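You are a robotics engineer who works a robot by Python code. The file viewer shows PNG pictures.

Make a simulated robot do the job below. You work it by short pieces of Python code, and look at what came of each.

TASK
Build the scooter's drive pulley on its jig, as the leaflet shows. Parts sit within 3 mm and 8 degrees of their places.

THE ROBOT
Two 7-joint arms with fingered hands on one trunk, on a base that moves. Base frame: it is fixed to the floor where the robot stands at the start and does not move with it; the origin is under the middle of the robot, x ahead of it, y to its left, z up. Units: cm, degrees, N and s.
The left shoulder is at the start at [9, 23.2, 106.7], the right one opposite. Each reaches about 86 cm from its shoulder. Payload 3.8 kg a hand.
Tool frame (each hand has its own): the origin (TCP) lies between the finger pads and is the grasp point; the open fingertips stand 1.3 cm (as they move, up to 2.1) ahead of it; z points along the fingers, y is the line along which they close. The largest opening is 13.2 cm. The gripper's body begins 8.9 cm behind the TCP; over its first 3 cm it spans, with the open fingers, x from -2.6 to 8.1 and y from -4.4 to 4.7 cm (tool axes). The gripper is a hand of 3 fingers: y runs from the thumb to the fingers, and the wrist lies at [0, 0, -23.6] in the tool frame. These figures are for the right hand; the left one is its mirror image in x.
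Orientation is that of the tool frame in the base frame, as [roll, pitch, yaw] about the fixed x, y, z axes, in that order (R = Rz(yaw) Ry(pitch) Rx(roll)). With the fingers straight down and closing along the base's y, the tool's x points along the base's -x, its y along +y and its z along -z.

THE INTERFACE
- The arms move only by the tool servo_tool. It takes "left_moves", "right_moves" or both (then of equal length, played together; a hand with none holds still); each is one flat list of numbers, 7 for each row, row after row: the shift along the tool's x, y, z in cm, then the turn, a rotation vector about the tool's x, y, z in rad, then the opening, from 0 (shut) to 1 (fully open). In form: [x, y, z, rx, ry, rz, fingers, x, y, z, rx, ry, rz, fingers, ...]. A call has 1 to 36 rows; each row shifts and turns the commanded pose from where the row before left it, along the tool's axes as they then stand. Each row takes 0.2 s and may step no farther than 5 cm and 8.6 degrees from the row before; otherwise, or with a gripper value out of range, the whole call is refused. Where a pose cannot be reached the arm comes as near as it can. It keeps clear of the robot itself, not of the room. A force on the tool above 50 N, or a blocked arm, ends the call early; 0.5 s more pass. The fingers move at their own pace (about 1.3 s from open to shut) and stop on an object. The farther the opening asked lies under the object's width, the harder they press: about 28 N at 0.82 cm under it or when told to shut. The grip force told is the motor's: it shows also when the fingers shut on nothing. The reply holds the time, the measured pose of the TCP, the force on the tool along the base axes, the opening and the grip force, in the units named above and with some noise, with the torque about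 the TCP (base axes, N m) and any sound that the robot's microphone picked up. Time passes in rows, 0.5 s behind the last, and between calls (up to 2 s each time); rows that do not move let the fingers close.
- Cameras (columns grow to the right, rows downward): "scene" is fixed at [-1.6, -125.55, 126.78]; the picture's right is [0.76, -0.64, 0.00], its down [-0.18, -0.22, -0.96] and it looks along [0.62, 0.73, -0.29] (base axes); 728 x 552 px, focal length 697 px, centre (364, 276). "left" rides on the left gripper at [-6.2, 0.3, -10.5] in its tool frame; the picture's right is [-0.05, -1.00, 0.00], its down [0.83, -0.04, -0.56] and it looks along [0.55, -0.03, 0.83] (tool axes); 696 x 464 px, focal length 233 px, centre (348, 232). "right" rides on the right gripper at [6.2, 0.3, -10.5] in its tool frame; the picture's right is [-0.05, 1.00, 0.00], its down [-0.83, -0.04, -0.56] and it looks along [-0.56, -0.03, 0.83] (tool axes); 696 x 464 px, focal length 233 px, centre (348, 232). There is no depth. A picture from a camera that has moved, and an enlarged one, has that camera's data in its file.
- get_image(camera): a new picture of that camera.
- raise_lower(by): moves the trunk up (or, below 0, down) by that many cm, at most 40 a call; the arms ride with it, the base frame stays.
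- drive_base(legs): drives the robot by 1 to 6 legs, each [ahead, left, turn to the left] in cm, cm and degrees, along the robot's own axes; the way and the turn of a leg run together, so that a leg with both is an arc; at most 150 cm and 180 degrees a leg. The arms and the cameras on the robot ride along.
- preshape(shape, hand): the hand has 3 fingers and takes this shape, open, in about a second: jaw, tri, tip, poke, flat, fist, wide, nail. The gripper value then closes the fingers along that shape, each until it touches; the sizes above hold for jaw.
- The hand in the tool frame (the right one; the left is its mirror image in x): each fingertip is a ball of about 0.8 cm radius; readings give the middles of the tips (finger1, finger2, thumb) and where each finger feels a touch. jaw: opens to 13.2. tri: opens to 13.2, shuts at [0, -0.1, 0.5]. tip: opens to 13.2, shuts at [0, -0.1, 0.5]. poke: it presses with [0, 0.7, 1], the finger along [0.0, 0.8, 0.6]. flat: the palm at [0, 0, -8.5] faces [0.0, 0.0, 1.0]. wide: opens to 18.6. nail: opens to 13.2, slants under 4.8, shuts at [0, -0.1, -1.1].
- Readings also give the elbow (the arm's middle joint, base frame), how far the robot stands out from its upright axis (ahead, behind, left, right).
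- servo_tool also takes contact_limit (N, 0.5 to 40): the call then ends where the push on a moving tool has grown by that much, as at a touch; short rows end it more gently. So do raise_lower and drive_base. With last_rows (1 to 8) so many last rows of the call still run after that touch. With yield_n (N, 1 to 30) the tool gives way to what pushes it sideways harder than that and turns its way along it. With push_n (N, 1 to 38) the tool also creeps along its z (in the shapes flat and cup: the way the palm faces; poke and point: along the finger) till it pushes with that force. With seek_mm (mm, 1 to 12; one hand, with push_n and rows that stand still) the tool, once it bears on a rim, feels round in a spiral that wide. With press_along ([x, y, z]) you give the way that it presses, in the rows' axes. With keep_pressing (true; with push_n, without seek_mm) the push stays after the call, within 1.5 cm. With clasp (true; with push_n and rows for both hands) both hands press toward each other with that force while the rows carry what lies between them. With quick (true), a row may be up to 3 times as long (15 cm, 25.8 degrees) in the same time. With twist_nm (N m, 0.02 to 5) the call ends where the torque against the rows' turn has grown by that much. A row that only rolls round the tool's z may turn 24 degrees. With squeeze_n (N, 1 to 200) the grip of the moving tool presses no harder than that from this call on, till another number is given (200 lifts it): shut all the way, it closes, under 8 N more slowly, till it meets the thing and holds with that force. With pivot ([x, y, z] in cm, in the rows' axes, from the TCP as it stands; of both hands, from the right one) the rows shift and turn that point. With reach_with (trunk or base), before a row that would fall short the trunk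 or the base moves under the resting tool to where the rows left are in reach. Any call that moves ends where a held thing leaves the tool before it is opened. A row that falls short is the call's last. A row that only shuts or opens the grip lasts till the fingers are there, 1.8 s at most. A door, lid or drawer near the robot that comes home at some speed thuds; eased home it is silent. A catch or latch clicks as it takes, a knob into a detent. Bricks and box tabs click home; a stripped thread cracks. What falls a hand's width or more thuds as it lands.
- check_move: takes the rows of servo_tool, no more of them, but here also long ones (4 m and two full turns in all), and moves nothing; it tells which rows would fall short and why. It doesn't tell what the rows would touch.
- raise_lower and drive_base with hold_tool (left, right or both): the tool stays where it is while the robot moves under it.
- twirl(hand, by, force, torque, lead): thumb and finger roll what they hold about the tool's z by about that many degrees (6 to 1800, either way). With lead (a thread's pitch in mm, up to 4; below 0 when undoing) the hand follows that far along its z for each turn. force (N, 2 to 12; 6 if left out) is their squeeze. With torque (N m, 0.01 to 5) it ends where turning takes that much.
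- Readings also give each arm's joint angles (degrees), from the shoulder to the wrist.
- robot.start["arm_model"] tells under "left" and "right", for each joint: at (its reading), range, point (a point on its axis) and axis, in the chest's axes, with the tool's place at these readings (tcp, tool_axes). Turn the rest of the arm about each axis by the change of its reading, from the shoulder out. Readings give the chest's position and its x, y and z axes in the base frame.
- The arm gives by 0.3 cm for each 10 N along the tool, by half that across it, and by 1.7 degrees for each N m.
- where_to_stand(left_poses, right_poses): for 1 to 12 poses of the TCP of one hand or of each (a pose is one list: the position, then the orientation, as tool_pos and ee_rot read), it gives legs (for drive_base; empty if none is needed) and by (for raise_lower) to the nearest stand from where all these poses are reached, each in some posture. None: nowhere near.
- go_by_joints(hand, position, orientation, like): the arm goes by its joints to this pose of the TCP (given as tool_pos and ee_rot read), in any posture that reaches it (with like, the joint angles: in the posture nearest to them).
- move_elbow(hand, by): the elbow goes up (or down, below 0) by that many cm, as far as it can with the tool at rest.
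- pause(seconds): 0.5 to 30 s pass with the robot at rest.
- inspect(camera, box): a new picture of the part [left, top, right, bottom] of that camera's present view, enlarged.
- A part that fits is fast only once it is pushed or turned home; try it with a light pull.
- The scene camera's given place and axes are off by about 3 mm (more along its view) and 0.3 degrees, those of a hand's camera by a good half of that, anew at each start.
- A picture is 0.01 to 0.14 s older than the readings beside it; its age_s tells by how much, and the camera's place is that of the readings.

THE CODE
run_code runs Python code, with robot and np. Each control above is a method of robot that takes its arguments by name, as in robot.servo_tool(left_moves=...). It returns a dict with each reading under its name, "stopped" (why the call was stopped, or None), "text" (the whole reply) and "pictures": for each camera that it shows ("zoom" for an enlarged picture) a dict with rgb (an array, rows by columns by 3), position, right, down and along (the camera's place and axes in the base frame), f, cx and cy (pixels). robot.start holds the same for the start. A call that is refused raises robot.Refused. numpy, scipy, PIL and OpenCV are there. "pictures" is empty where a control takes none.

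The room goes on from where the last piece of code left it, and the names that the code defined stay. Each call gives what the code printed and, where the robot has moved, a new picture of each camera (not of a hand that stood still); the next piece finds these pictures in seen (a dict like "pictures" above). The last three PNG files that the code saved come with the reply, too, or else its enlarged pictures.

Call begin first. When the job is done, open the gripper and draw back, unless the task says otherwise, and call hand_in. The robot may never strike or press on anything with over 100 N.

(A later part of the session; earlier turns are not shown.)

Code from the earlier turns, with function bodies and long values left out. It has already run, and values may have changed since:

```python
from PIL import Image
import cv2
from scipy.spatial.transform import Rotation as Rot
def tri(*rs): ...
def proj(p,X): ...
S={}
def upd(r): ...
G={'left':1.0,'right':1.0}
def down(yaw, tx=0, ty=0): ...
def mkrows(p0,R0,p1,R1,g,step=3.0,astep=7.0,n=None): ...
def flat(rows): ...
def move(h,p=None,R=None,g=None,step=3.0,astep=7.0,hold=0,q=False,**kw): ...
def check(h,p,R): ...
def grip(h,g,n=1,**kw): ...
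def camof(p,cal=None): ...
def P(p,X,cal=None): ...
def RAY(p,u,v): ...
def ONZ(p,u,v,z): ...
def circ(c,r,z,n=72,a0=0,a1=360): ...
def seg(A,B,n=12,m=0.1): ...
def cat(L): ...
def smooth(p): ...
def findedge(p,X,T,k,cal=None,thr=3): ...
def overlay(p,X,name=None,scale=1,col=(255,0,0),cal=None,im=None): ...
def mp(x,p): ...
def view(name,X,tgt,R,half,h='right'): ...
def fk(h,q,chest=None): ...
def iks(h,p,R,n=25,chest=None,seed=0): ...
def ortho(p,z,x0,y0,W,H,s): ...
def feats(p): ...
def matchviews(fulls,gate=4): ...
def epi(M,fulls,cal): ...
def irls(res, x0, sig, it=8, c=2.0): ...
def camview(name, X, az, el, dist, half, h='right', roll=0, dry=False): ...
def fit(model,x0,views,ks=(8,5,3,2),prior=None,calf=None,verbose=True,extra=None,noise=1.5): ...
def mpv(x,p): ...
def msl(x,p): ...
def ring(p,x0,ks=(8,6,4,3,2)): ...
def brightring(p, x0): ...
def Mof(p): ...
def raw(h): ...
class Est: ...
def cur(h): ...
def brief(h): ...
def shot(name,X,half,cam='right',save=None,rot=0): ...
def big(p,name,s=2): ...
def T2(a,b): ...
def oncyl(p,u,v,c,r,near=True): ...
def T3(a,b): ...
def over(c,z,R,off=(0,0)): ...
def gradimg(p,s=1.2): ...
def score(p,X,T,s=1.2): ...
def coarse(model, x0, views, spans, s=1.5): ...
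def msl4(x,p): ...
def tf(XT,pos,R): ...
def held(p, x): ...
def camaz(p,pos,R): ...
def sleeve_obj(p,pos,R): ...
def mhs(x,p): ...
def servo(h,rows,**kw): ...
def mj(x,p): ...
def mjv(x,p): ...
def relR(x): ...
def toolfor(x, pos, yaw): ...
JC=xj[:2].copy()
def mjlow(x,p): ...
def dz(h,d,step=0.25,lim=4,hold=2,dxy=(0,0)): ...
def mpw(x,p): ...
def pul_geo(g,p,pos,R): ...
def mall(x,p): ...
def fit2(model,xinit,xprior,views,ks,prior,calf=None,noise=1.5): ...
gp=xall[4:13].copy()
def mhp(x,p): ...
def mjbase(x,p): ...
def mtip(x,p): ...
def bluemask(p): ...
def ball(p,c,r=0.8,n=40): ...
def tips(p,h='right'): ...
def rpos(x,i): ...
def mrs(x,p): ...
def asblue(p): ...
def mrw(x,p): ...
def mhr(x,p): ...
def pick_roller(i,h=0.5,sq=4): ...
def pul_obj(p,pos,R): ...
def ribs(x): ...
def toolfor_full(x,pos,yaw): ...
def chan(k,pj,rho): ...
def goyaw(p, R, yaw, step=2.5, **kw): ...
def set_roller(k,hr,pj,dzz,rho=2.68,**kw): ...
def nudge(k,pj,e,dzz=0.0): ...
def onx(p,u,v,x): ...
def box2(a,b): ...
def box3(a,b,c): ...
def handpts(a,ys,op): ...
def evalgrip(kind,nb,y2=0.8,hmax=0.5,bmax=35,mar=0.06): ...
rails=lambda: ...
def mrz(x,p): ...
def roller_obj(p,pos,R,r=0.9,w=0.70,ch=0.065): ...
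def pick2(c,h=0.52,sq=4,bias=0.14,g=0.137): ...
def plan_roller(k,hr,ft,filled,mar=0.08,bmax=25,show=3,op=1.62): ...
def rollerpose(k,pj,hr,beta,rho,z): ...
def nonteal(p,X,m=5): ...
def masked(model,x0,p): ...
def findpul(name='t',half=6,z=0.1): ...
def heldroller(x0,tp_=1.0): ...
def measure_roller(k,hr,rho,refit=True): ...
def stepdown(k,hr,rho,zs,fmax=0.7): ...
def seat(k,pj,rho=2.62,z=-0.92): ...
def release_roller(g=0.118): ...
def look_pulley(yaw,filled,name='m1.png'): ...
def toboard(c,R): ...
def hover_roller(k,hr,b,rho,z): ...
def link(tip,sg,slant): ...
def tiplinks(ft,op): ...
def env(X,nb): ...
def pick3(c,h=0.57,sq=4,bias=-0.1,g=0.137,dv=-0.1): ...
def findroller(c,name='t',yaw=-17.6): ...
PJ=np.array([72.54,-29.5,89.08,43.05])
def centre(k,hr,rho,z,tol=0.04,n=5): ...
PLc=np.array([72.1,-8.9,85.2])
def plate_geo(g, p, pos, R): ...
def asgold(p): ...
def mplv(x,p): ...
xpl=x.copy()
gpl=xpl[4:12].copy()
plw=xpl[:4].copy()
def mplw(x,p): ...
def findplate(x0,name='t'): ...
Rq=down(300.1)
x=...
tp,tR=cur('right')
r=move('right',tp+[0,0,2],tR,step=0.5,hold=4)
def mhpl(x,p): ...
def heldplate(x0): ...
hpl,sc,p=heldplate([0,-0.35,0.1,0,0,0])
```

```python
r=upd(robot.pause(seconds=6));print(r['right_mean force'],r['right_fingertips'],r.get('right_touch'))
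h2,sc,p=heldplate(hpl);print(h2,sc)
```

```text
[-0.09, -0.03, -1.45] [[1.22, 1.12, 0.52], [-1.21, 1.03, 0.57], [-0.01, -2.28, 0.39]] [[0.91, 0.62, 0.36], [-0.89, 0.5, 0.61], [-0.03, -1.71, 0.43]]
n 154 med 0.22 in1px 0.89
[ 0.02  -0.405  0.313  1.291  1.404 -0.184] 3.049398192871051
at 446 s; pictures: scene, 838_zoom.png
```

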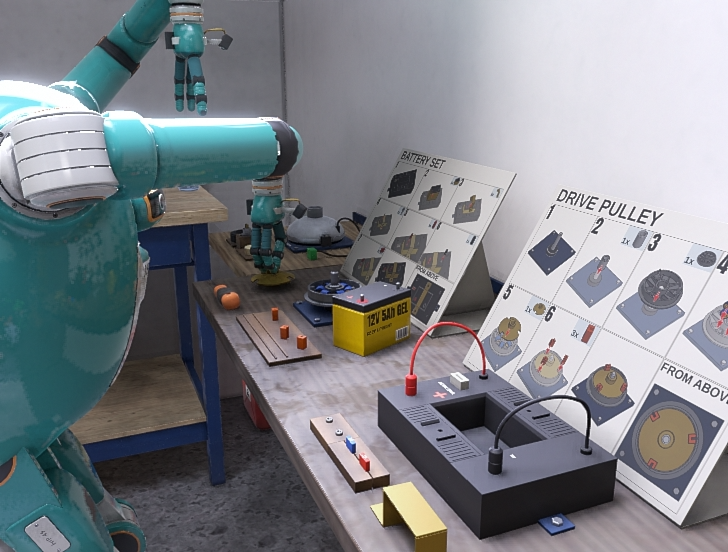

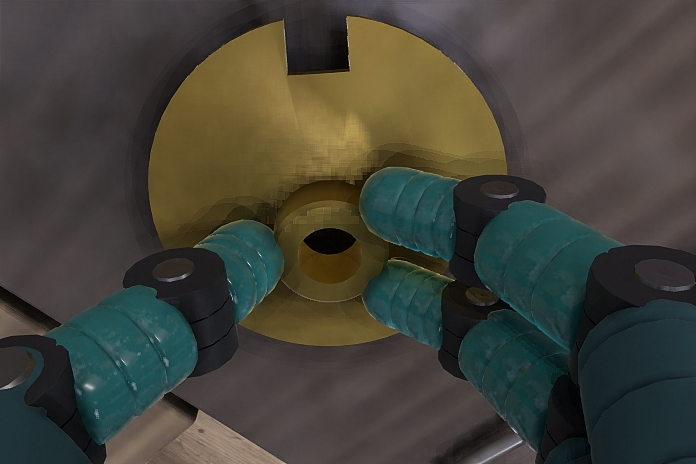

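```python
for i in range(3):
    r=upd(robot.pause(seconds=5));h2,sc,p=heldplate(h2);print(h2,sc,r.get('right_touch'))
overlay(p,mhpl(h2,p)[0],'m1.png');
```

```text
n 153 med 0.22 in1px 0.9
[ 0.02  -0.405  0.312  1.29   1.383 -0.184] 3.0893940755984306 [[0.9, 0.59, 0.36], [-0.83, 0.49, 0.63], [0.07, -1.67, 0.4]]
n 151 med 0.24 in1px 0.89
[ 0.019 -0.407  0.311  1.26   1.416 -0.169] 3.097956021147885 [[0.91, 0.62, 0.37], [-0.9, 0.53, 0.63], [-0.02, -1.65, 0.39]]
n 155 med 0.23 in1px 0.88
[ 0.019 -0.405  0.313  1.305  1.431 -0.176] 3.228931018813888 [[0.9, 0.53, 0.41], [-0.86, 0.55, 0.65], [-0.03, -1.68, 0.38]]
at 461 s; pictures: scene, m1.png
```

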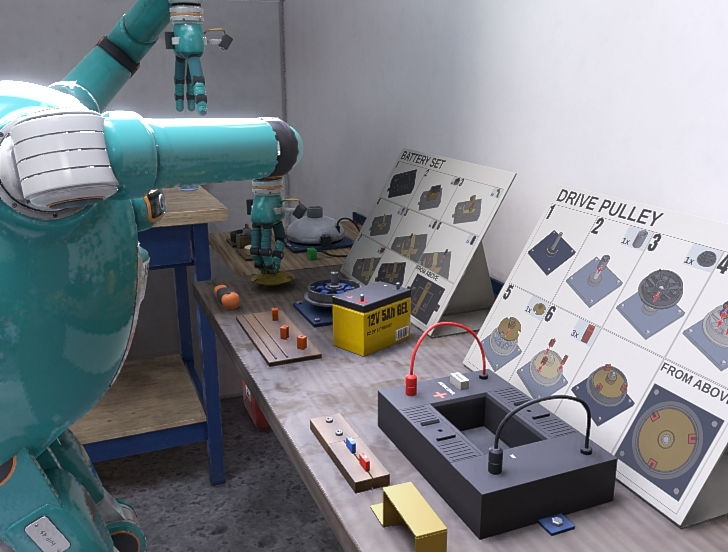

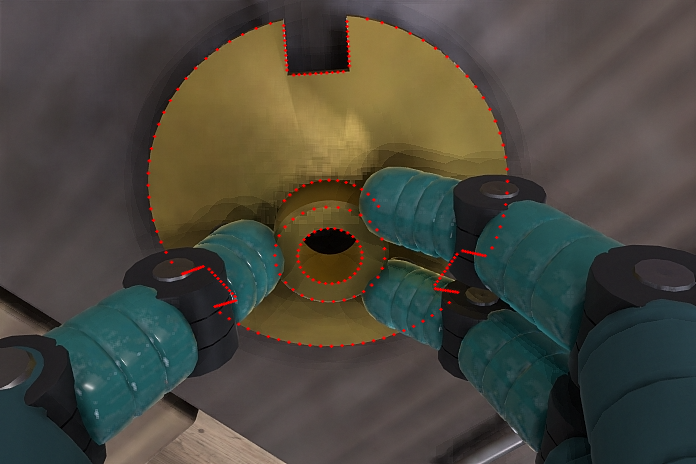

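```python
hpl=h2.copy()
tp,tR=cur('right');move('right',[tp[0],tp[1],96.2],tR,step=1.0,q=True)
t,R=toolfor_full(hpl,[PJ[0],PJ[1],95.8],283.05);move('right',t,R,step=1.2,astep=3,hold=4)
t,R=toolfor_full(hpl,[PJ[0],PJ[1],93.5],283.05);r=move('right',t,R,step=0.5,hold=4,contact_limit=2)
def notgold(p,X):
    im=p['rgb'].astype(float);g=cv2.dilate(((im[...,0]-im[...,2])/(im[...,0]+im[...,2]+10)>0.2).astype(np.uint8),np.ones((7,7)))
    uv=P(p,X).astype(int);H,W=g.shape;return g[np.clip(uv[:,1],0,H-1),np.clip(uv[:,0],0,W-1)]==0
def pul_outer(x,p):
    z=x[:2];a=np.degrees(np.arctan2(*(camof(p)[0][:2]-z)[::-1]))
    L=[circ(z,gp[3],x[2],120),circ(z,gp[4],x[2],120)]
    Rz=Rot.from_euler('z',x[3],degrees=True)
    for k in range(3):
        Rk=Rz*Rot.from_euler('z',120*k,degrees=True);g=gp
        for A_,B_ in[([g[6],-g[7],g[8]],[g[6],g[7],g[8]]),([g[6],g[7],g[8]],[4.2,g[7],g[8]]),([g[6],-g[7],g[8]],[4.2,-g[7],g[8]])]: L.append(tf(seg(A_,B_,8),x[:3],Rk))
    return cat(L)
def findpul2(usepeds=False):
    p=shot('t',PJ[:3]+[0,0,-0.3],6.5)
    def mk(x0):
        X=pul_outer(x0,p)[0];keep=nonteal(p,X)&notgold(p,X)
        if not usepeds: keep[240:]=False
        return lambda x,q:tuple(a[keep] for a in pul_outer(x,q))
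    x,sc=coarse(mk(PJ),PJ,[p],{0:(.3,.03),1:(.3,.03)});m=mk(x);x=fit(m,x,[p],ks=(4,3,2),prior=[.2,.2,.04,.5]);return x,p,m
hpl,sc,q=heldplate(hpl);print(hpl,sc)
pj,p,m=findpul2();pos,Ro=held(p,hpl);print(pj,'plate',pos,Ro.as_euler('xyz',degrees=True),'bore mouth',pos+Ro.apply([0,0,-1.4])-pj[:3])
overlay(p,np.vstack([m(pj,p)[0],mhpl(hpl,p)[0]]),'m1.png',scale=2)
s=shot('sc',[*JC,91],5,cam='scene',save='m2.png')
```

```text
right: p=[72.2, -29.5, 96.09] r=[178.7, 1.4, -77.1] F=[-0.29, 0.45, -1.29] M=[0.02, 0.03, 0.02] w=1.66 gf=11.4 stop=None
right: p=[72.16, -29.58, 93.86] r=[178.7, 1.4, -77.1] F=[-0.06, 0.13, -1.52] M=[-0.02, 0.0, 0.02] w=1.66 gf=11.0 stop=None
n 146 med 0.21 in1px 0.95
[ 0.019 -0.403  0.326  1.462  1.571 -0.14 ] 3.5038716637178795
n 66 med 0.02 in1px 0.95
[ 72.475 -29.454  89.07   43.05 ] plate [ 72.596 -29.535  93.498] [  0.103  -0.138 -76.957] bore mouth [ 0.124 -0.084  3.028]
at 469 s; pictures: scene, right, m1.png, m2.png
```

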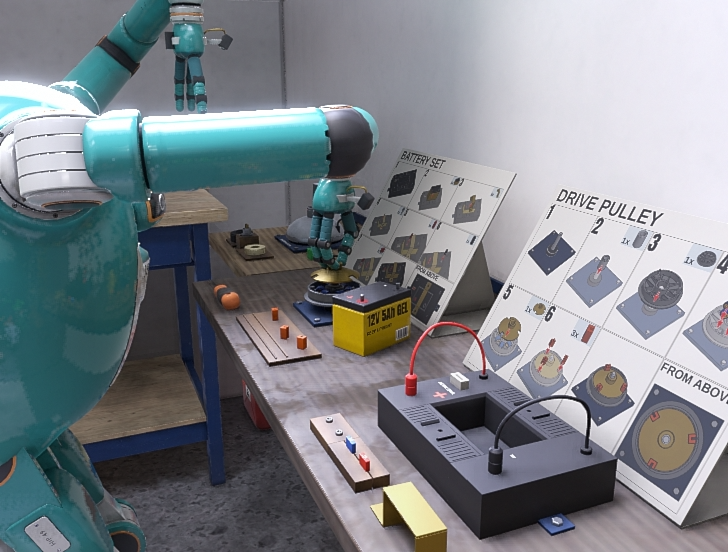

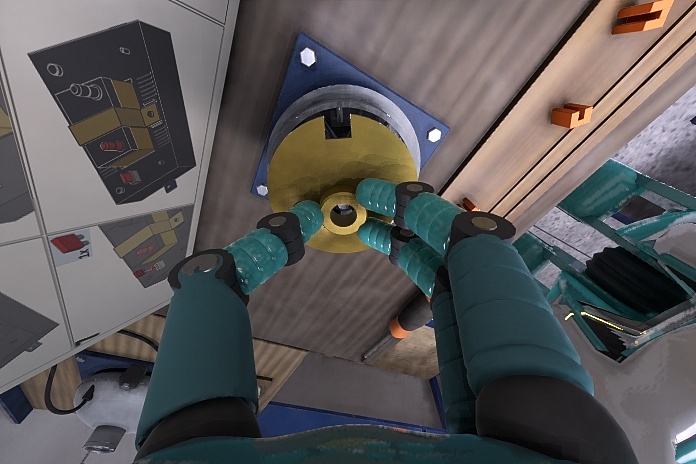

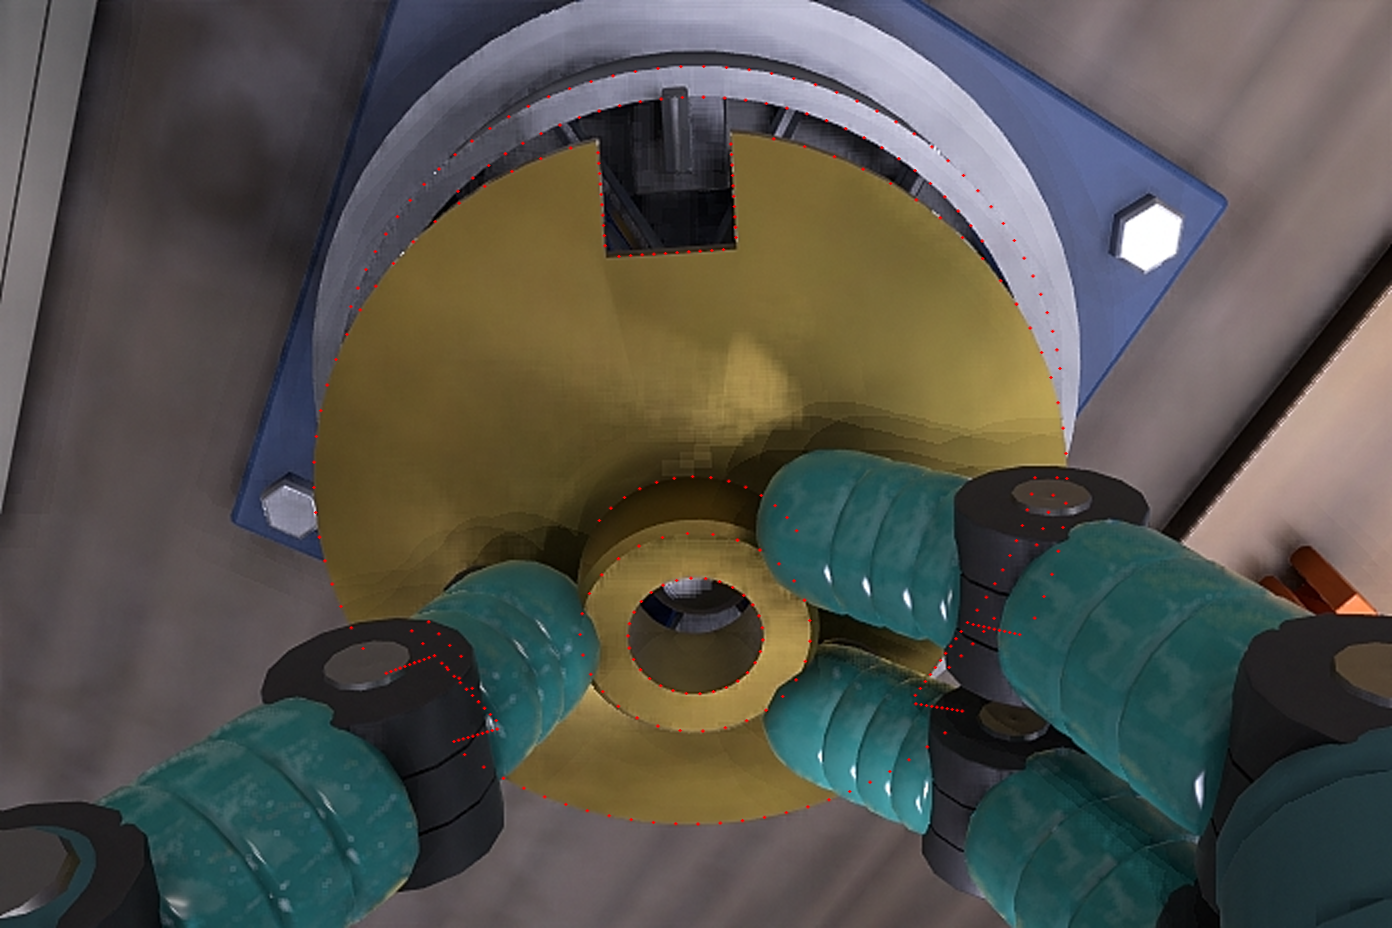

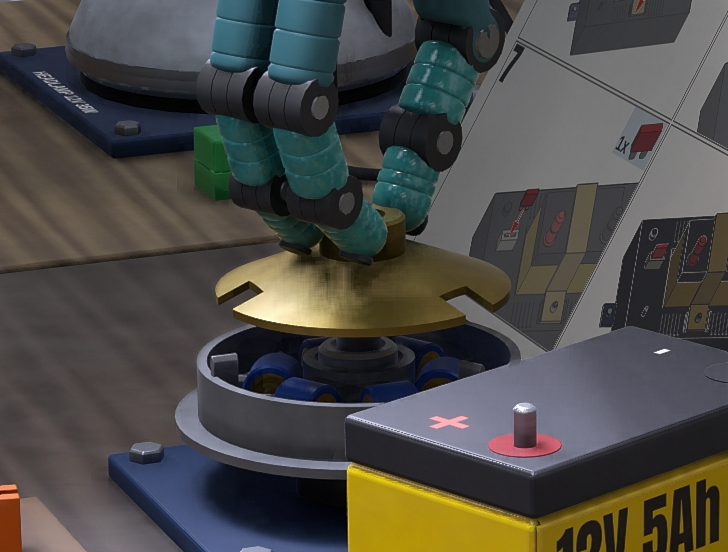

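```python
def plate_err():
    pj,p,m=findpul2();pos,Ro=held(p,hpl);e=pos+Ro.apply([0,0,-1.2])-pj[:3];print('  off',e,'top',round(pos[2]-pj[2],2));return e,p,pj,m
for i in range(3):
    e,p,pj,m=plate_err()
    if np.hypot(*e[:2])<0.05:break
    tp,tR=cur('right');move('right',tp-0.8*np.r_[e[:2],0],tR,hold=4,q=True)
r=dz('right',-1.2,step=0.12,lim=2.5,hold=3)
e,p,pj,m=plate_err();h2,sc,q=heldplate(hpl);print(h2)
overlay(p,np.vstack([m(pj,p)[0],mhpl(hpl,p)[0]]),'m1.png');
```

```text
n 66 med 0.02 in1px 0.94
  off [ 0.124 -0.083  3.226] top 4.43
n 69 med 0.04 in1px 0.99
  off [ 0.129 -0.091  3.228] top 4.43
n 78 med 0.23 in1px 0.95
  off [-0.025  0.038  3.208] top 4.41
right: p=[72.15, -29.52, 93.25] r=[178.6, 1.5, -77.1] F=[0.4, -1.0, -1.6] M=[-0.01, -0.03, 0.01] w=1.67 gf=11.1 stop=stopped in row 9 (right hand): the force on the tool changed by as much as was asked; the commanded pose now lies on the row's line, as far along as the tool got
n 74 med 0.06 in1px 0.97
  off [-0.046  0.065  2.639] top 3.84
n 148 med 0.21 in1px 0.97
[ 0.024 -0.413  0.328  2.163  2.79  -0.215]
at 474 s; pictures: scene, right, m1.png
```

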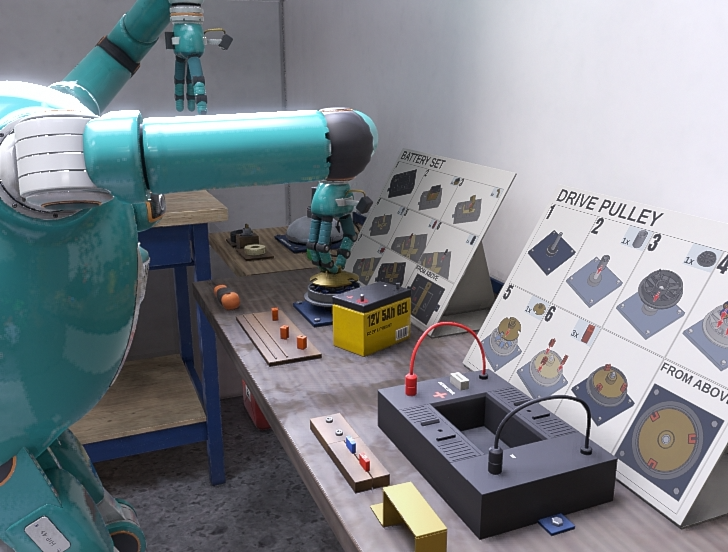

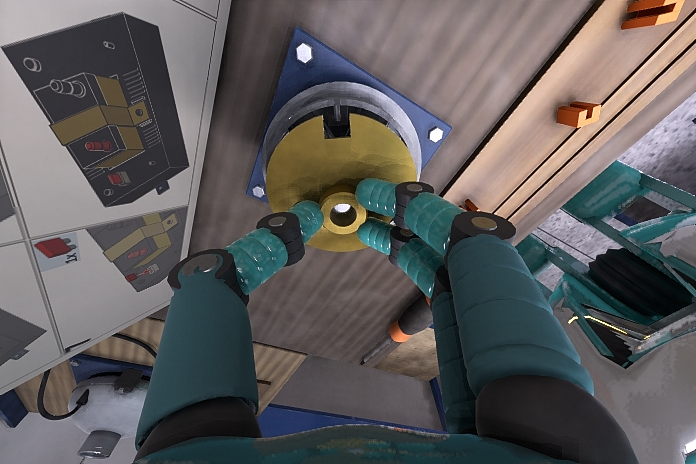

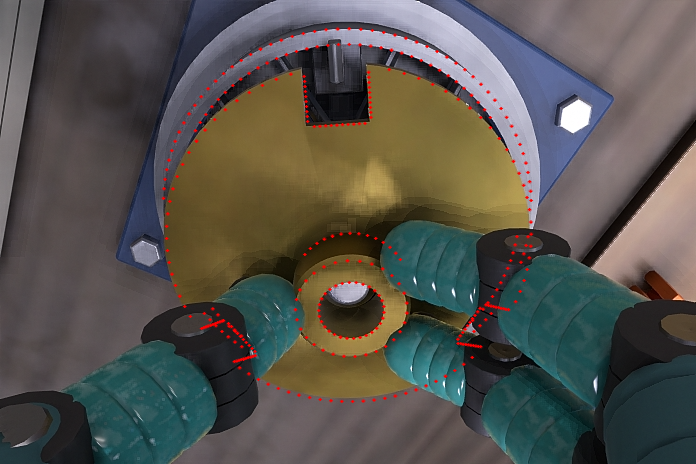

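```python
hpl=h2.copy();pos,Ro=held(p,hpl)
t,R=toolfor_full(hpl,[pj[0]+0.01,pj[1]-0.03,pos[2]+0.05],283.05);move('right',t,R,astep=0.5,hold=4)
hpl,sc,q=heldplate(hpl);print(hpl)
e,p,pj,m=plate_err()
pos,Ro=held(p,hpl);b=shot('t',pos,1.3)
overlay(b,np.vstack([circ(pos+Ro.apply([0,0,-1.3]),.42,91.5,40)[0],circ(pos,.705,pos[2],40)[0]]),'m1.png');
```

```text
right: p=[72.15, -29.63, 93.29] r=[177.9, 2.8, -77.2] F=[0.65, 1.16, -1.73] M=[0.01, -0.03, 0.05] w=1.67 gf=10.5 stop=None
n 150 med 0.23 in1px 0.99
[ 0.009 -0.411  0.33   2.13   0.998 -0.139]
n 85 med 0.02 in1px 0.99
  off [-0.002  0.019  2.618] top 3.82
at 476 s; pictures: scene, m1.png
```

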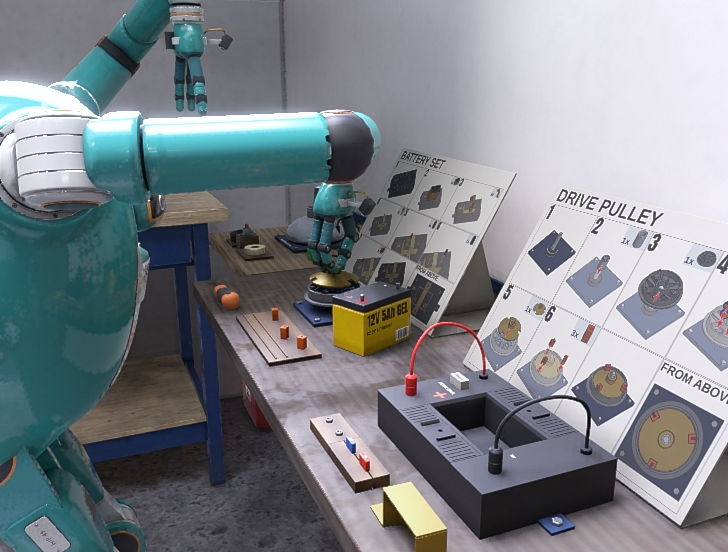

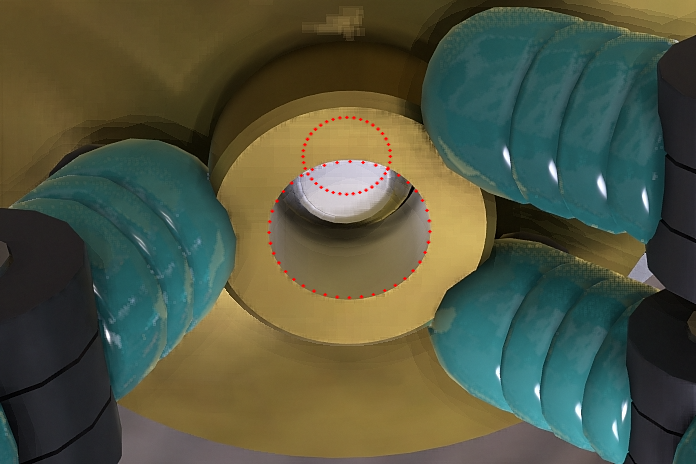

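```python
hpl[4]=1.7;pos,Ro=held(p,hpl)
t,R=toolfor_full(hpl,[pos[0]+0.025,pos[1]+0.03,pos[2]],283.05);move('right',t,R,astep=0.5,hold=4)
for i in range(3):
    r=dz('right',-0.5,step=0.1,lim=4,hold=4)
    hpl,sc,q=heldplate(hpl);e,p,pj,m=plate_err();print('   held',hpl,held(p,hpl)[1].as_euler('xyz',degrees=True))
    if r['stopped']:break
    F=np.array(r['right_mean force'])
    if np.hypot(*F[:2])>0.9:
        tp,tR=cur('right');move('right',tp+np.r_[F[:2]*0.03,0],tR,hold=3)
overlay(p,np.vstack([m(pj,p)[0],mhpl(hpl,p)[0]]),'m1.png',scale=2);
```

```text
right: p=[72.16, -29.57, 93.25] r=[177.9, 1.7, -77.1] F=[0.53, 0.67, -1.33] M=[0.02, -0.03, -0.02] w=1.67 gf=10.9 stop=None
right: p=[72.16, -29.57, 92.75] r=[177.9, 1.7, -77.1] F=[-0.06, 0.24, -1.28] M=[-0.01, -0.01, 0.0] w=1.67 gf=10.7 stop=None
n 150 med 0.23 in1px 0.95
n 88 med 0.2 in1px 0.99
  off [-0.003  0.023  2.122] top 3.32
   held [ 0.016 -0.403  0.325  1.811  2.189 -0.066] [ -0.266  -0.447 -77.001]
right: p=[72.13, -29.58, 92.26] r=[177.9, 1.7, -77.1] F=[3.03, 0.44, -0.56] M=[0.02, -0.01, -0.03] w=1.68 gf=10.9 stop=None
n 149 med 0.21 in1px 0.98
n 93 med 0.24 in1px 0.95
  off [0.    0.022 1.695] top 2.9
   held [ 0.02  -0.435  0.313  2.198  2.317 -0.081] [  0.169  -0.577 -76.998]
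right: p=[72.19, -29.58, 92.26] r=[178.0, 1.7, -77.1] F=[0.59, 0.26, -1.2] M=[0.02, 0.01, 0.0] w=1.68 gf=11.2 stop=None
right: p=[72.19, -29.58, 91.76] r=[178.0, 1.7, -77.1] F=[-0.43, -0.68, -1.44] M=[0.02, 0.01, 0.02] w=1.67 gf=11.3 stop=None
n 144 med 0.27 in1px 0.91
n 132 med 0.02 in1px 0.98
  off [0.022 0.049 1.155] top 2.35
   held [ 0.044 -0.408  0.286  1.845  1.624  0.025] [ -0.174   0.11  -77.097]
at 484 s; pictures: scene, right, m1.png
```

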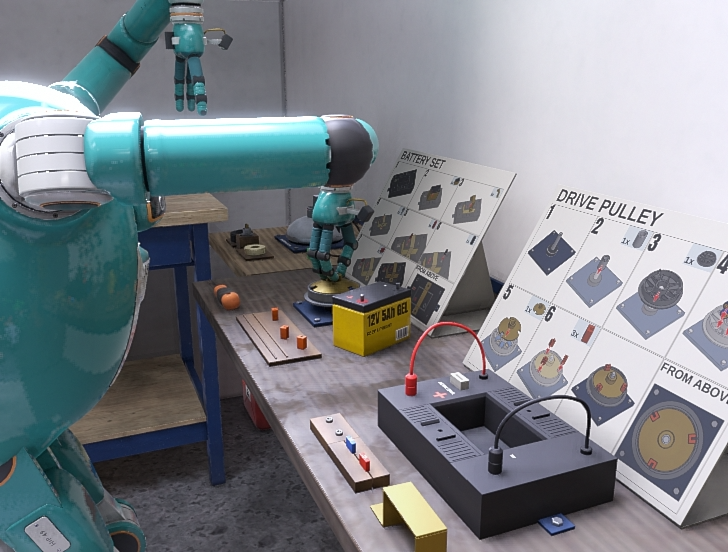

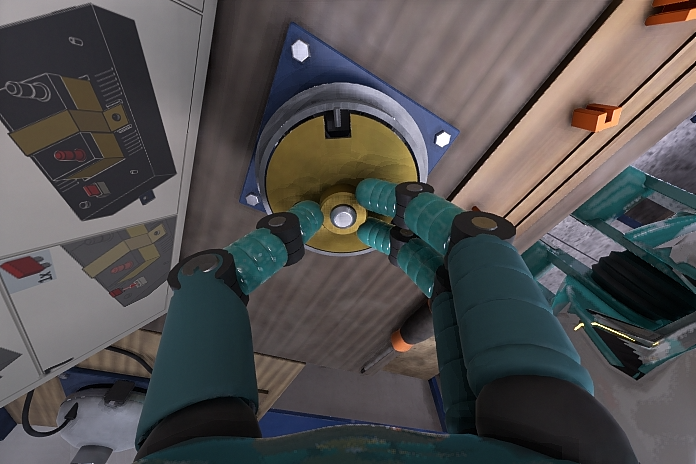

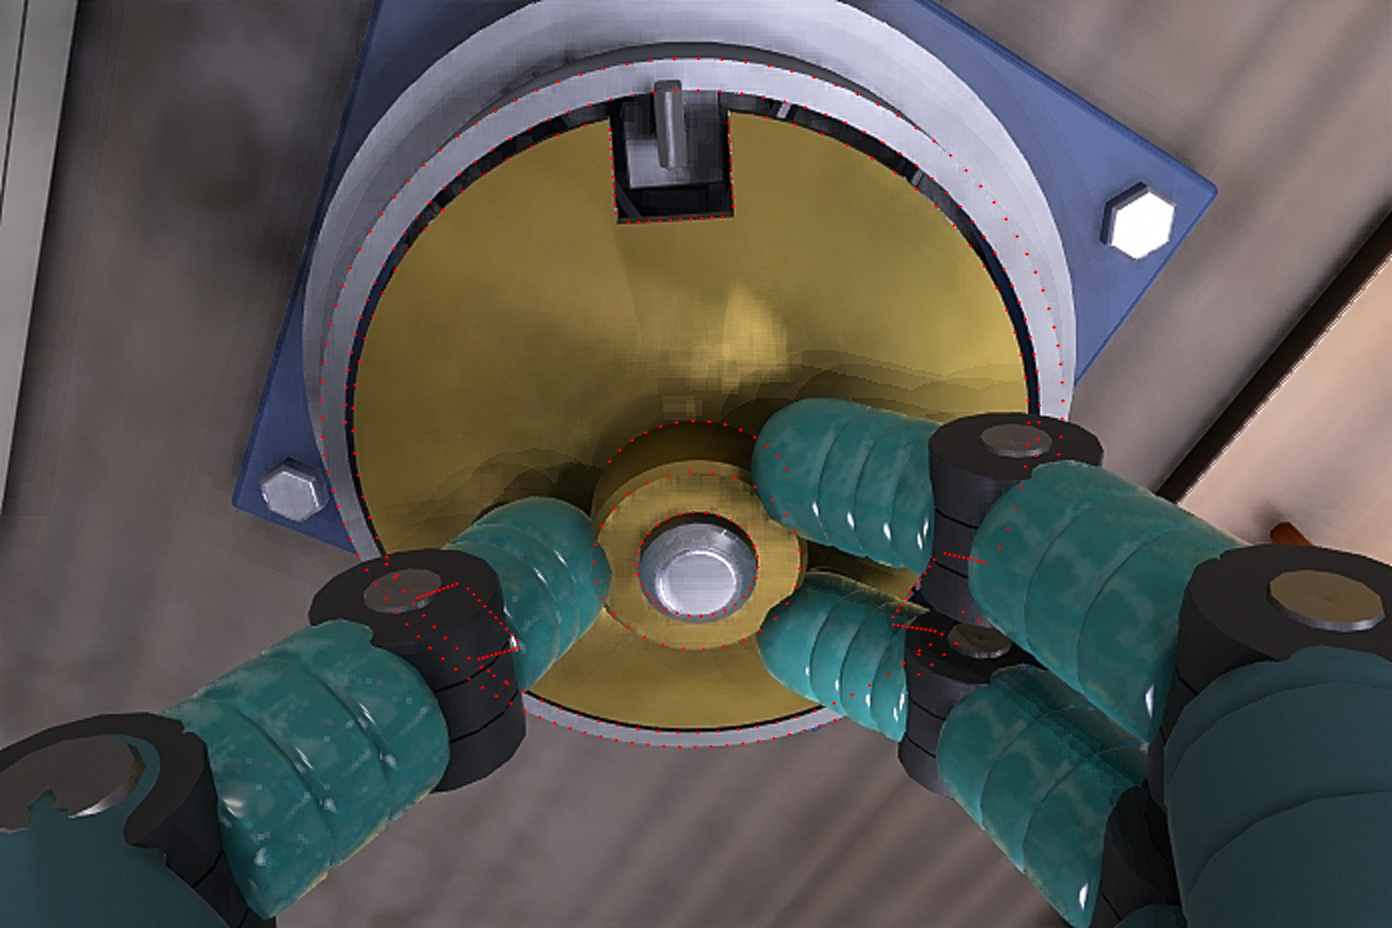

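```python
for i in range(9):
    tp,tR=cur('right');r=move('right',tp+[0,0,-0.12],tR,hold=4)
    if r['right_mean force'][2]>0.3:break
hpl,sc,q=heldplate(hpl);e,p,pj,m=plate_err();print('   held',hpl,held(p,hpl)[1].as_euler('xyz',degrees=True))
if r['right_mean force'][2]>0.3:
    grip('right',0.3,4)
    tp,tR=cur('right');move('right',tp+[0,0,4],tR,step=1,q=True)
    R=down(283);move('right',over(PJ,97,R,(3.5,0)),R,g=0.6,hold=4)
    pj,p,m=findpul2(True);x,sc,q=findplate(np.r_[pj[:2],pj[2]+1.9,283.05]);print(pj,x,x-pj)
    overlay(q,np.vstack([pul_outer(pj,q)[0],mplw(x,q)[0]]),'m1.png',scale=2)
s=shot('sc',[*JC,90],4,cam='scene',save='m2.png')
```

```text
right: p=[72.19, -29.55, 91.62] r=[178.0, 1.7, -77.1] F=[0.1, -0.09, -1.29] M=[0.01, 0.04, -0.02] w=1.67 gf=10.7 stop=None
right: p=[72.19, -29.54, 91.51] r=[178.0, 1.7, -77.1] F=[0.33, -0.16, -1.25] M=[0.01, 0.01, -0.01] w=1.67 gf=11.2 stop=None
right: p=[72.19, -29.54, 91.38] r=[178.0, 1.7, -77.1] F=[-0.14, 0.12, -1.29] M=[-0.01, -0.01, 0.01] w=1.67 gf=11.0 stop=None
right: p=[72.18, -29.54, 91.25] r=[178.0, 1.7, -77.1] F=[-0.24, 0.0, -1.39] M=[0.0, -0.03, 0.03] w=1.73 gf=10.7 stop=None
right: p=[72.18, -29.54, 91.13] r=[178.0, 1.7, -77.1] F=[-0.05, -0.01, -0.69] M=[-0.03, 0.0, 0.03] w=1.69 gf=10.4 stop=None
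right: p=[72.18, -29.54, 91.02] r=[178.0, 1.7, -77.1] F=[0.01, -0.22, 3.35] M=[-0.01, 0.0, 0.02] w=1.69 gf=11.8 stop=None
n 138 med 0.23 in1px 0.94
n 163 med 0.23 in1px 0.99
  off [0.032 0.069 0.578] top 1.78
   held [ 0.014 -0.399  0.266  1.829  1.727  0.027] [ -0.172   0.024 -77.087]
right: p=[71.72, -26.08, 96.99] r=[180.0, 0.0, -77.0] F=[-0.08, 0.08, 0.25] M=[0.0, -0.01, -0.02] w=7.89 gf=0.0 stop=None
n 233 med 0.02 in1px 0.98
n 215 med 0.25 in1px 0.98
[ 72.734 -29.502  89.085  43.078] [ 72.766 -29.446  90.853 282.993] [  0.032   0.056   1.768 239.915]
at 496 s; pictures: scene, right, m1.png, m2.png
```

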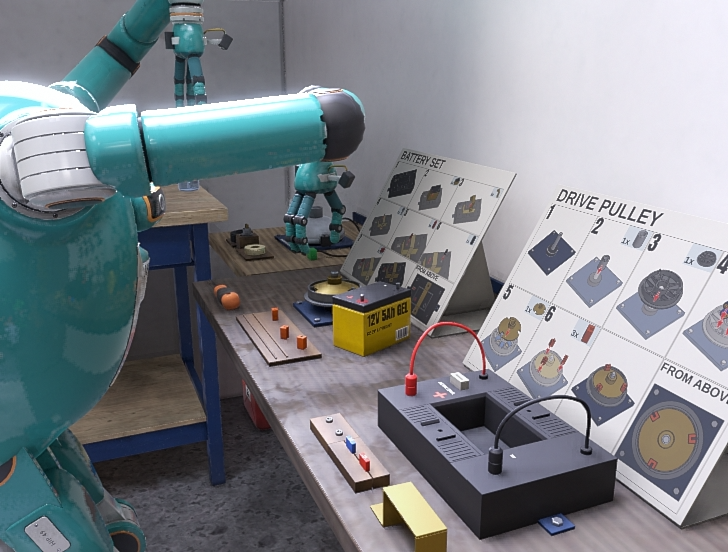

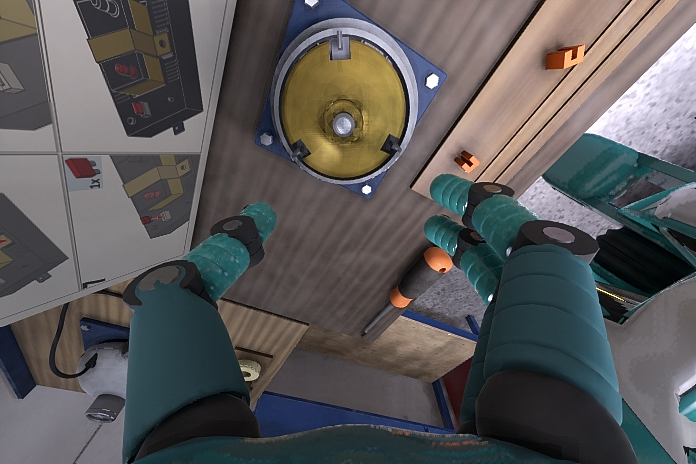

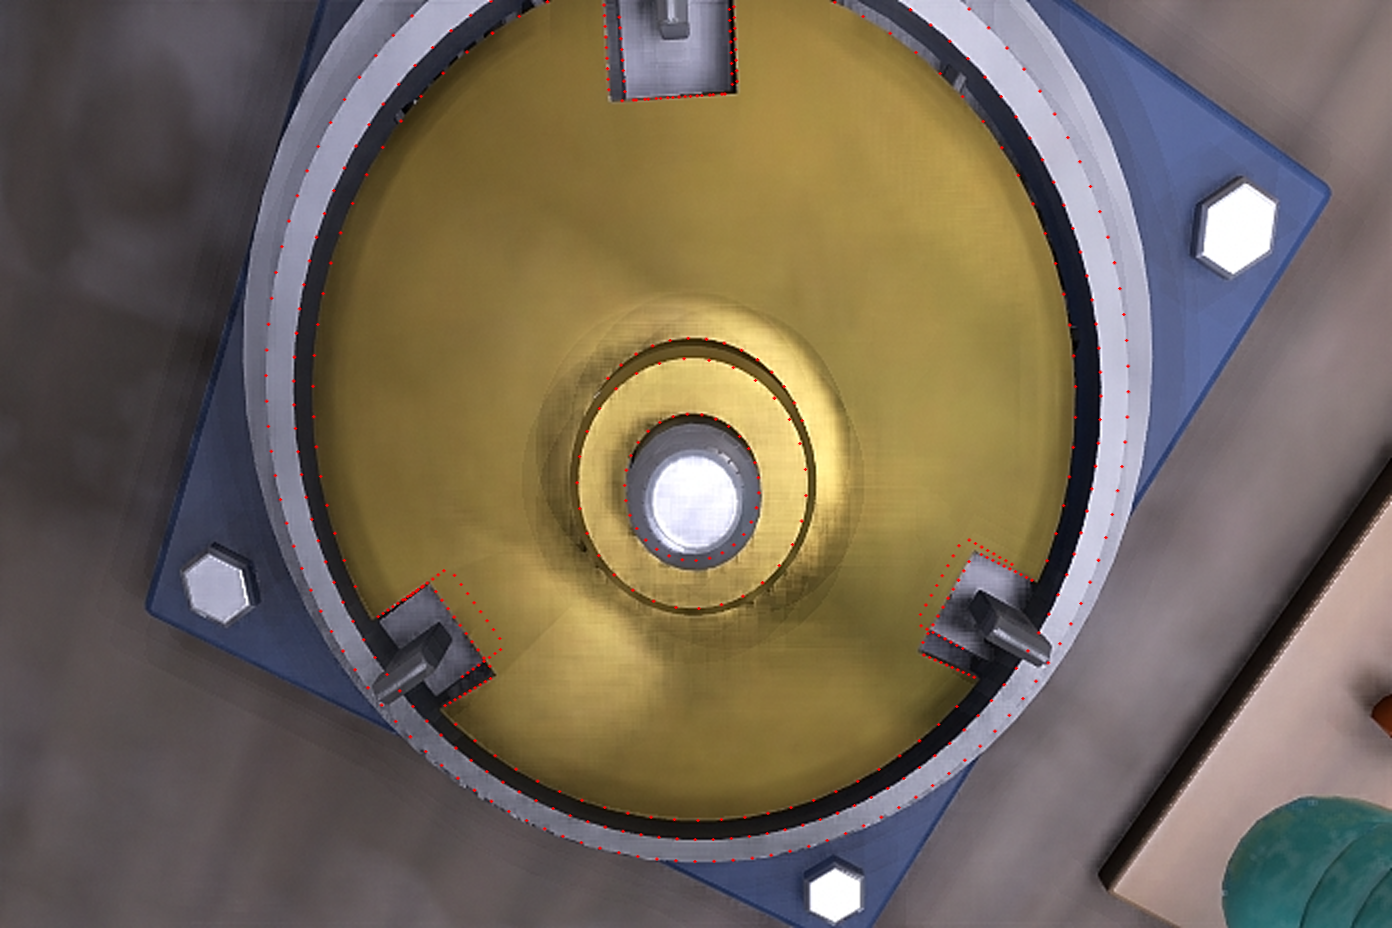

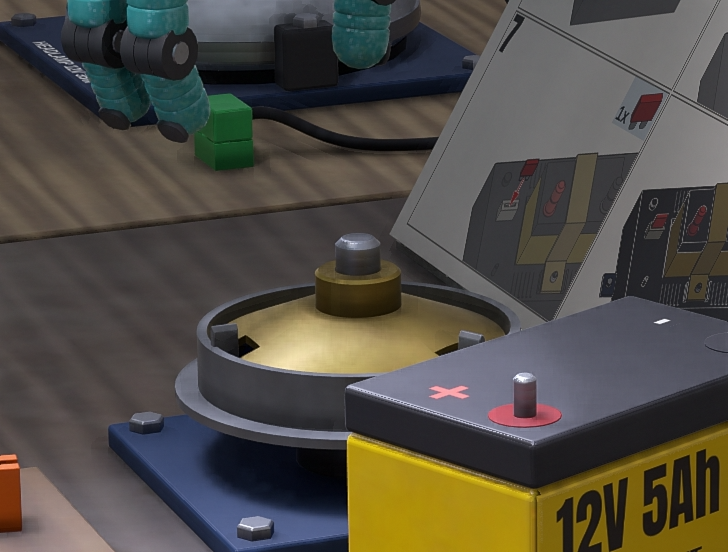

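```python
upd(robot.preshape(shape='tip',hand='right'));G['right']=1.0
S1=np.array([60.95,-27.62,86.8]);sv=[]
for yaw,dx,z in[(300,-2,93),(380,0,91),(440,-1.5,90.5),(484,0,90.5)]:
    R=down(yaw);tp,tR=cur('right');move('right',over(S1,z,R,(dx,0)),R,g=0.45,hold=4,q=True)
    sv.append(shot(f's1_{yaw}',S1+[0,0,-.8],1.6))
print(S['right_joint angles'])
Image.fromarray(np.vstack([np.hstack([q['rgb'] for q in sv[:2]]),np.hstack([q['rgb'] for q in sv[2:]])])).save('m1.png')
s=shot('sc',[58,-35,86],2.5,cam='scene',save='m2.png')
```

```text
[99.2, 39.4, -77.4, 114.8, -91.7, 85.1, -133.2]
at 507 s; pictures: scene, right, m1.png, m2.png
```

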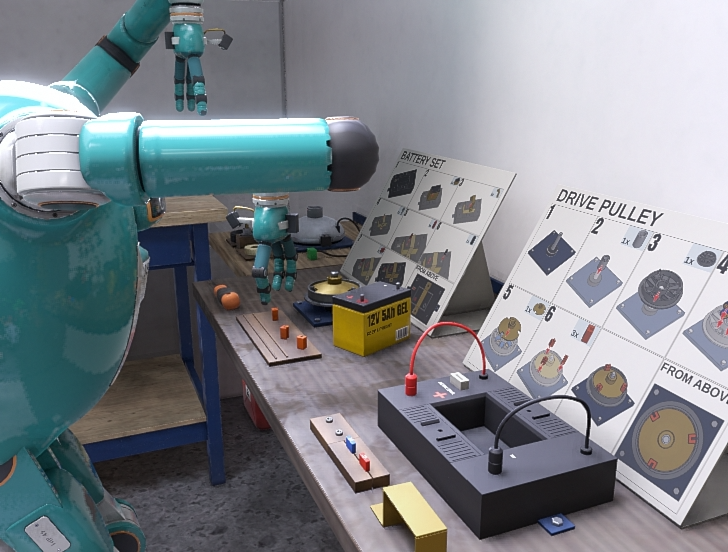

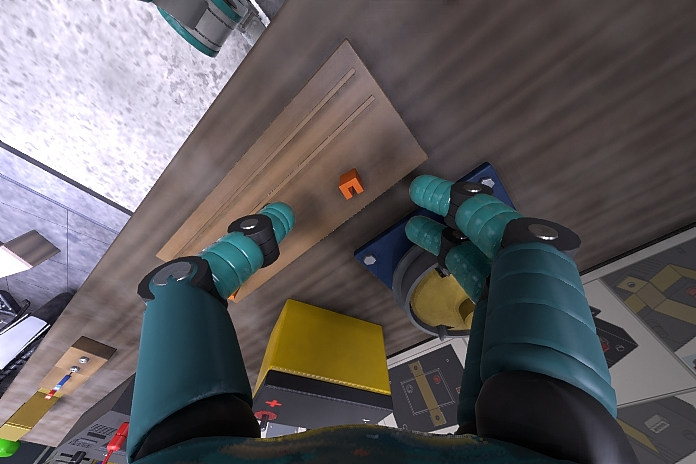

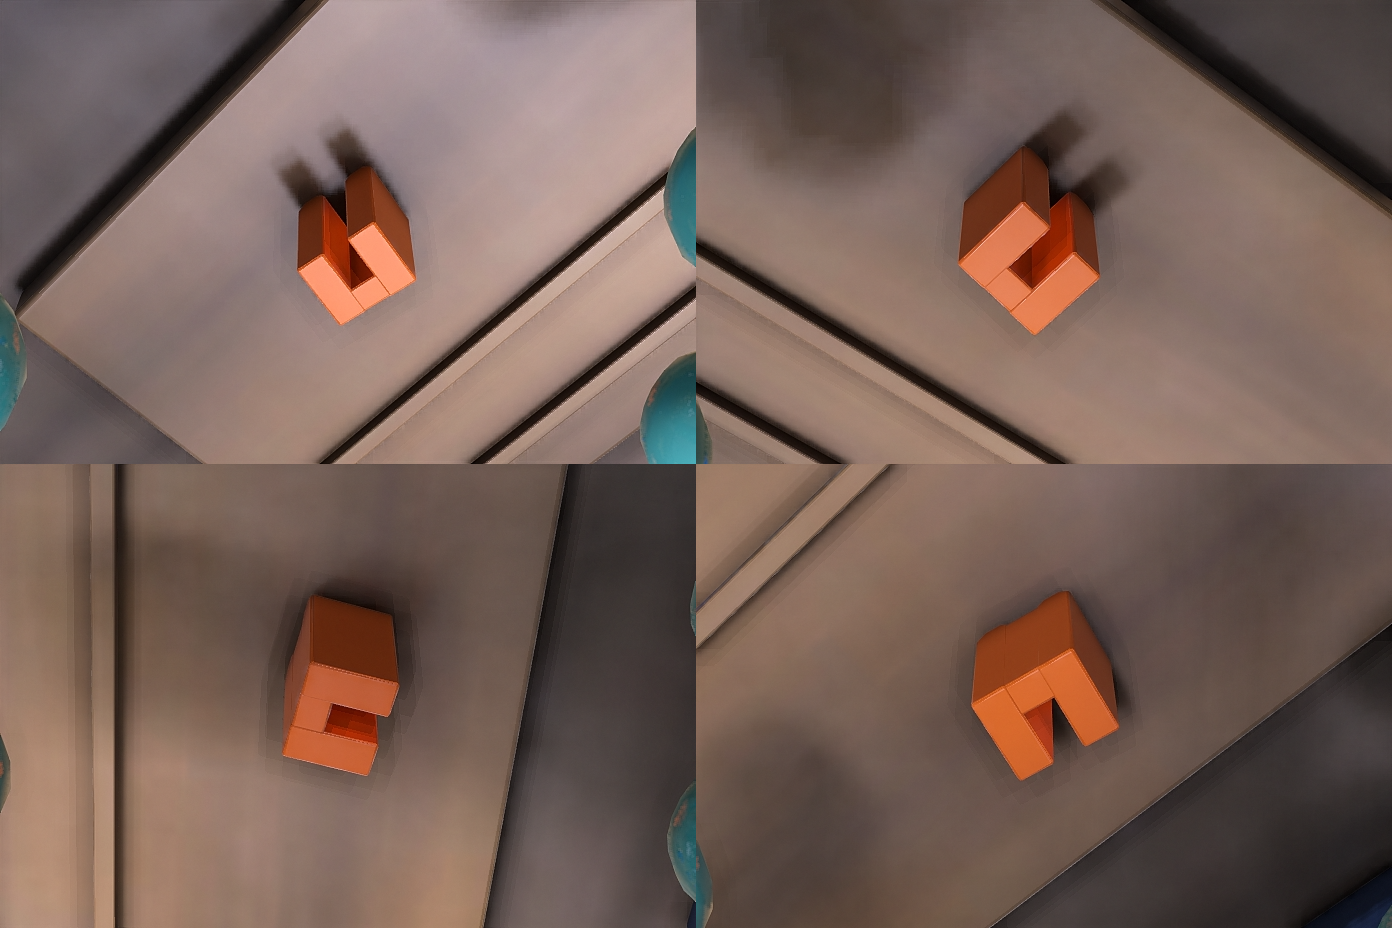

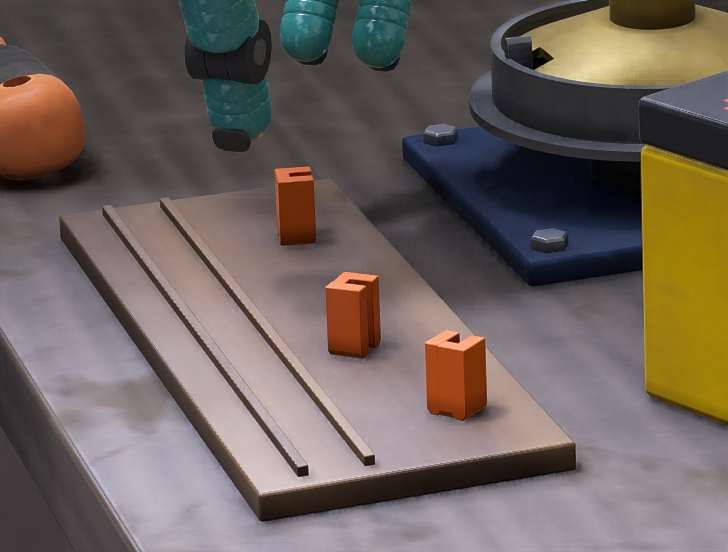

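```python
def slider_geo(g,p,pos,R):
    # origin top centre; x toward the back (closed side); g: half depth, half width, slot half width, slot bottom x, height of cheek side, height of cheek end
    a,b,s,xs,h,h2=g;o=R.inv().apply(camof(p)[0]-pos)
    K=[(a,b),(a,-b),(-a,-b),(-a,-s),(xs,-s),(xs,s),(-a,s),(-a,b)]
    L=[seg([*K[i],0],[*K[(i+1)%8],0],10 if np.hypot(*np.subtract(K[i],K[(i+1)%8]))>.5 else 5,0.15) for i in range(8)]
    vx=1 if o[0]>a else (-1 if o[0]<-a else 0);vy=1 if o[1]>b else (-1 if o[1]<-b else 0)
    for sx in(1,-1):
        for sy in(1,-1):
            if (sx==vx)!=(sy==vy): L.append(seg([sx*a,sy*b,0],[sx*a,sy*b,-h],12,0.1))
    if vy: L.append(seg([a,vy*b,-h],[-a,vy*b,-h],10,0.15))
    if vx:
        for sy in(1,-1): L.append(seg([vx*a,sy*(s+.11),-h2],[vx*a,sy*(b-.11),-h2],4,0.1))
    return tf(cat(L),pos,R)
def asorange(p):
    q={k:v for k,v in p.items() if isinstance(k,str) and k not in('sm',)}
    im=p['rgb'].astype(float)+3;o=(im[...,0]-im[...,2])/(im[...,0]+im[...,2])
    q['rgb']=np.stack([im[...,0],im[...,1]*1.2,np.clip((o-0.15)/0.3,0,1)*120],-1);return q
print(tri(RAY(sv[0],342,324),RAY(sv[1],264,263),RAY(sv[2],311,199),RAY(sv[3],377,185)),tri(RAY(sv[0],415,280),RAY(sv[1],337,335),RAY(sv[2],283,291),RAY(sv[3],277,241)),tri(RAY(sv[0],299,270),RAY(sv[1],327,202),RAY(sv[2],399,219),RAY(sv[3],422,262)))
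svs=[asorange(q) for q in sv]
def mslv(x,p):
    i=[id(q) for q in svs].index(id(p));return slider_geo(x[4:10],p,x[:3]+x[10+3*i:13+3*i],Rot.from_euler('z',x[3],degrees=True))
x0=np.r_[60.97,-27.63,86.85,151,.5,.6,.19,.17,1.95,2.05,np.zeros(12)];xi=x0.copy()
for i,p in enumerate(svs):
    y,sc=coarse(lambda y,p:slider_geo(x0[4:10],p,y[:3],Rot.from_euler('z',y[3],degrees=True)),x0[:4],[p],{0:(.3,.03),1:(.3,.03)},s=2);xi[10+3*i:13+3*i]=y[:3]-x0[:3];print(y,sc)
def stable(model,x0):
    # keep the number of points fixed during a fit
    return model
x,sd=fit2(mslv,xi,x0,svs,(7,5,4,3,2,2),[.5,.5,.3,5]+[.1]*6+[.08]*12);print(x[:10],sd[:10]);print(x[10:].reshape(-1,3))
ims=[overlay(dict(p,rgb=q['rgb']),mslv(x,p)[0],scale=2,col=(0,255,0))[200:760,400:1000] for p,q in zip(svs,sv)];Image.fromarray(np.vstack([np.hstack(ims[:2]),np.hstack(ims[2:])])).save('m1.png')
xsl=x.copy()
```

```text
(array([ 60.689, -26.733,  86.89 ]), [0.08, 0.03, 0.03, 0.07]) (array([ 60.119, -27.766,  86.919]), [0.06, 0.01, 0.03, 0.05]) (array([ 61.56 , -27.194,  86.89 ]), [0.08, 0.02, 0.05, 0.05])
[ 60.76 -27.48  86.85 151.  ] 4.785286262372212
[ 60.82 -27.51  86.85 151.  ] 4.690476065496635
[ 60.85 -27.48  86.85 151.  ] 4.050792289970664
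[ 60.91 -27.51  86.85 151.  ] 4.2165781280804415
n 425 med 0.28 in1px 0.88
[ 60.832 -27.47   86.921 150.962   0.508   0.61    0.182   0.15    1.877   2.029] [0.042 0.042 0.093 0.228 0.004 0.004 0.003 0.005 0.021 0.024]
[[-0.059 -0.015 -0.042]
 [-0.022 -0.043 -0.07 ]
 [ 0.038  0.04   0.035]
 [ 0.04   0.021  0.082]]
at 507 s; pictures: m1.png
```

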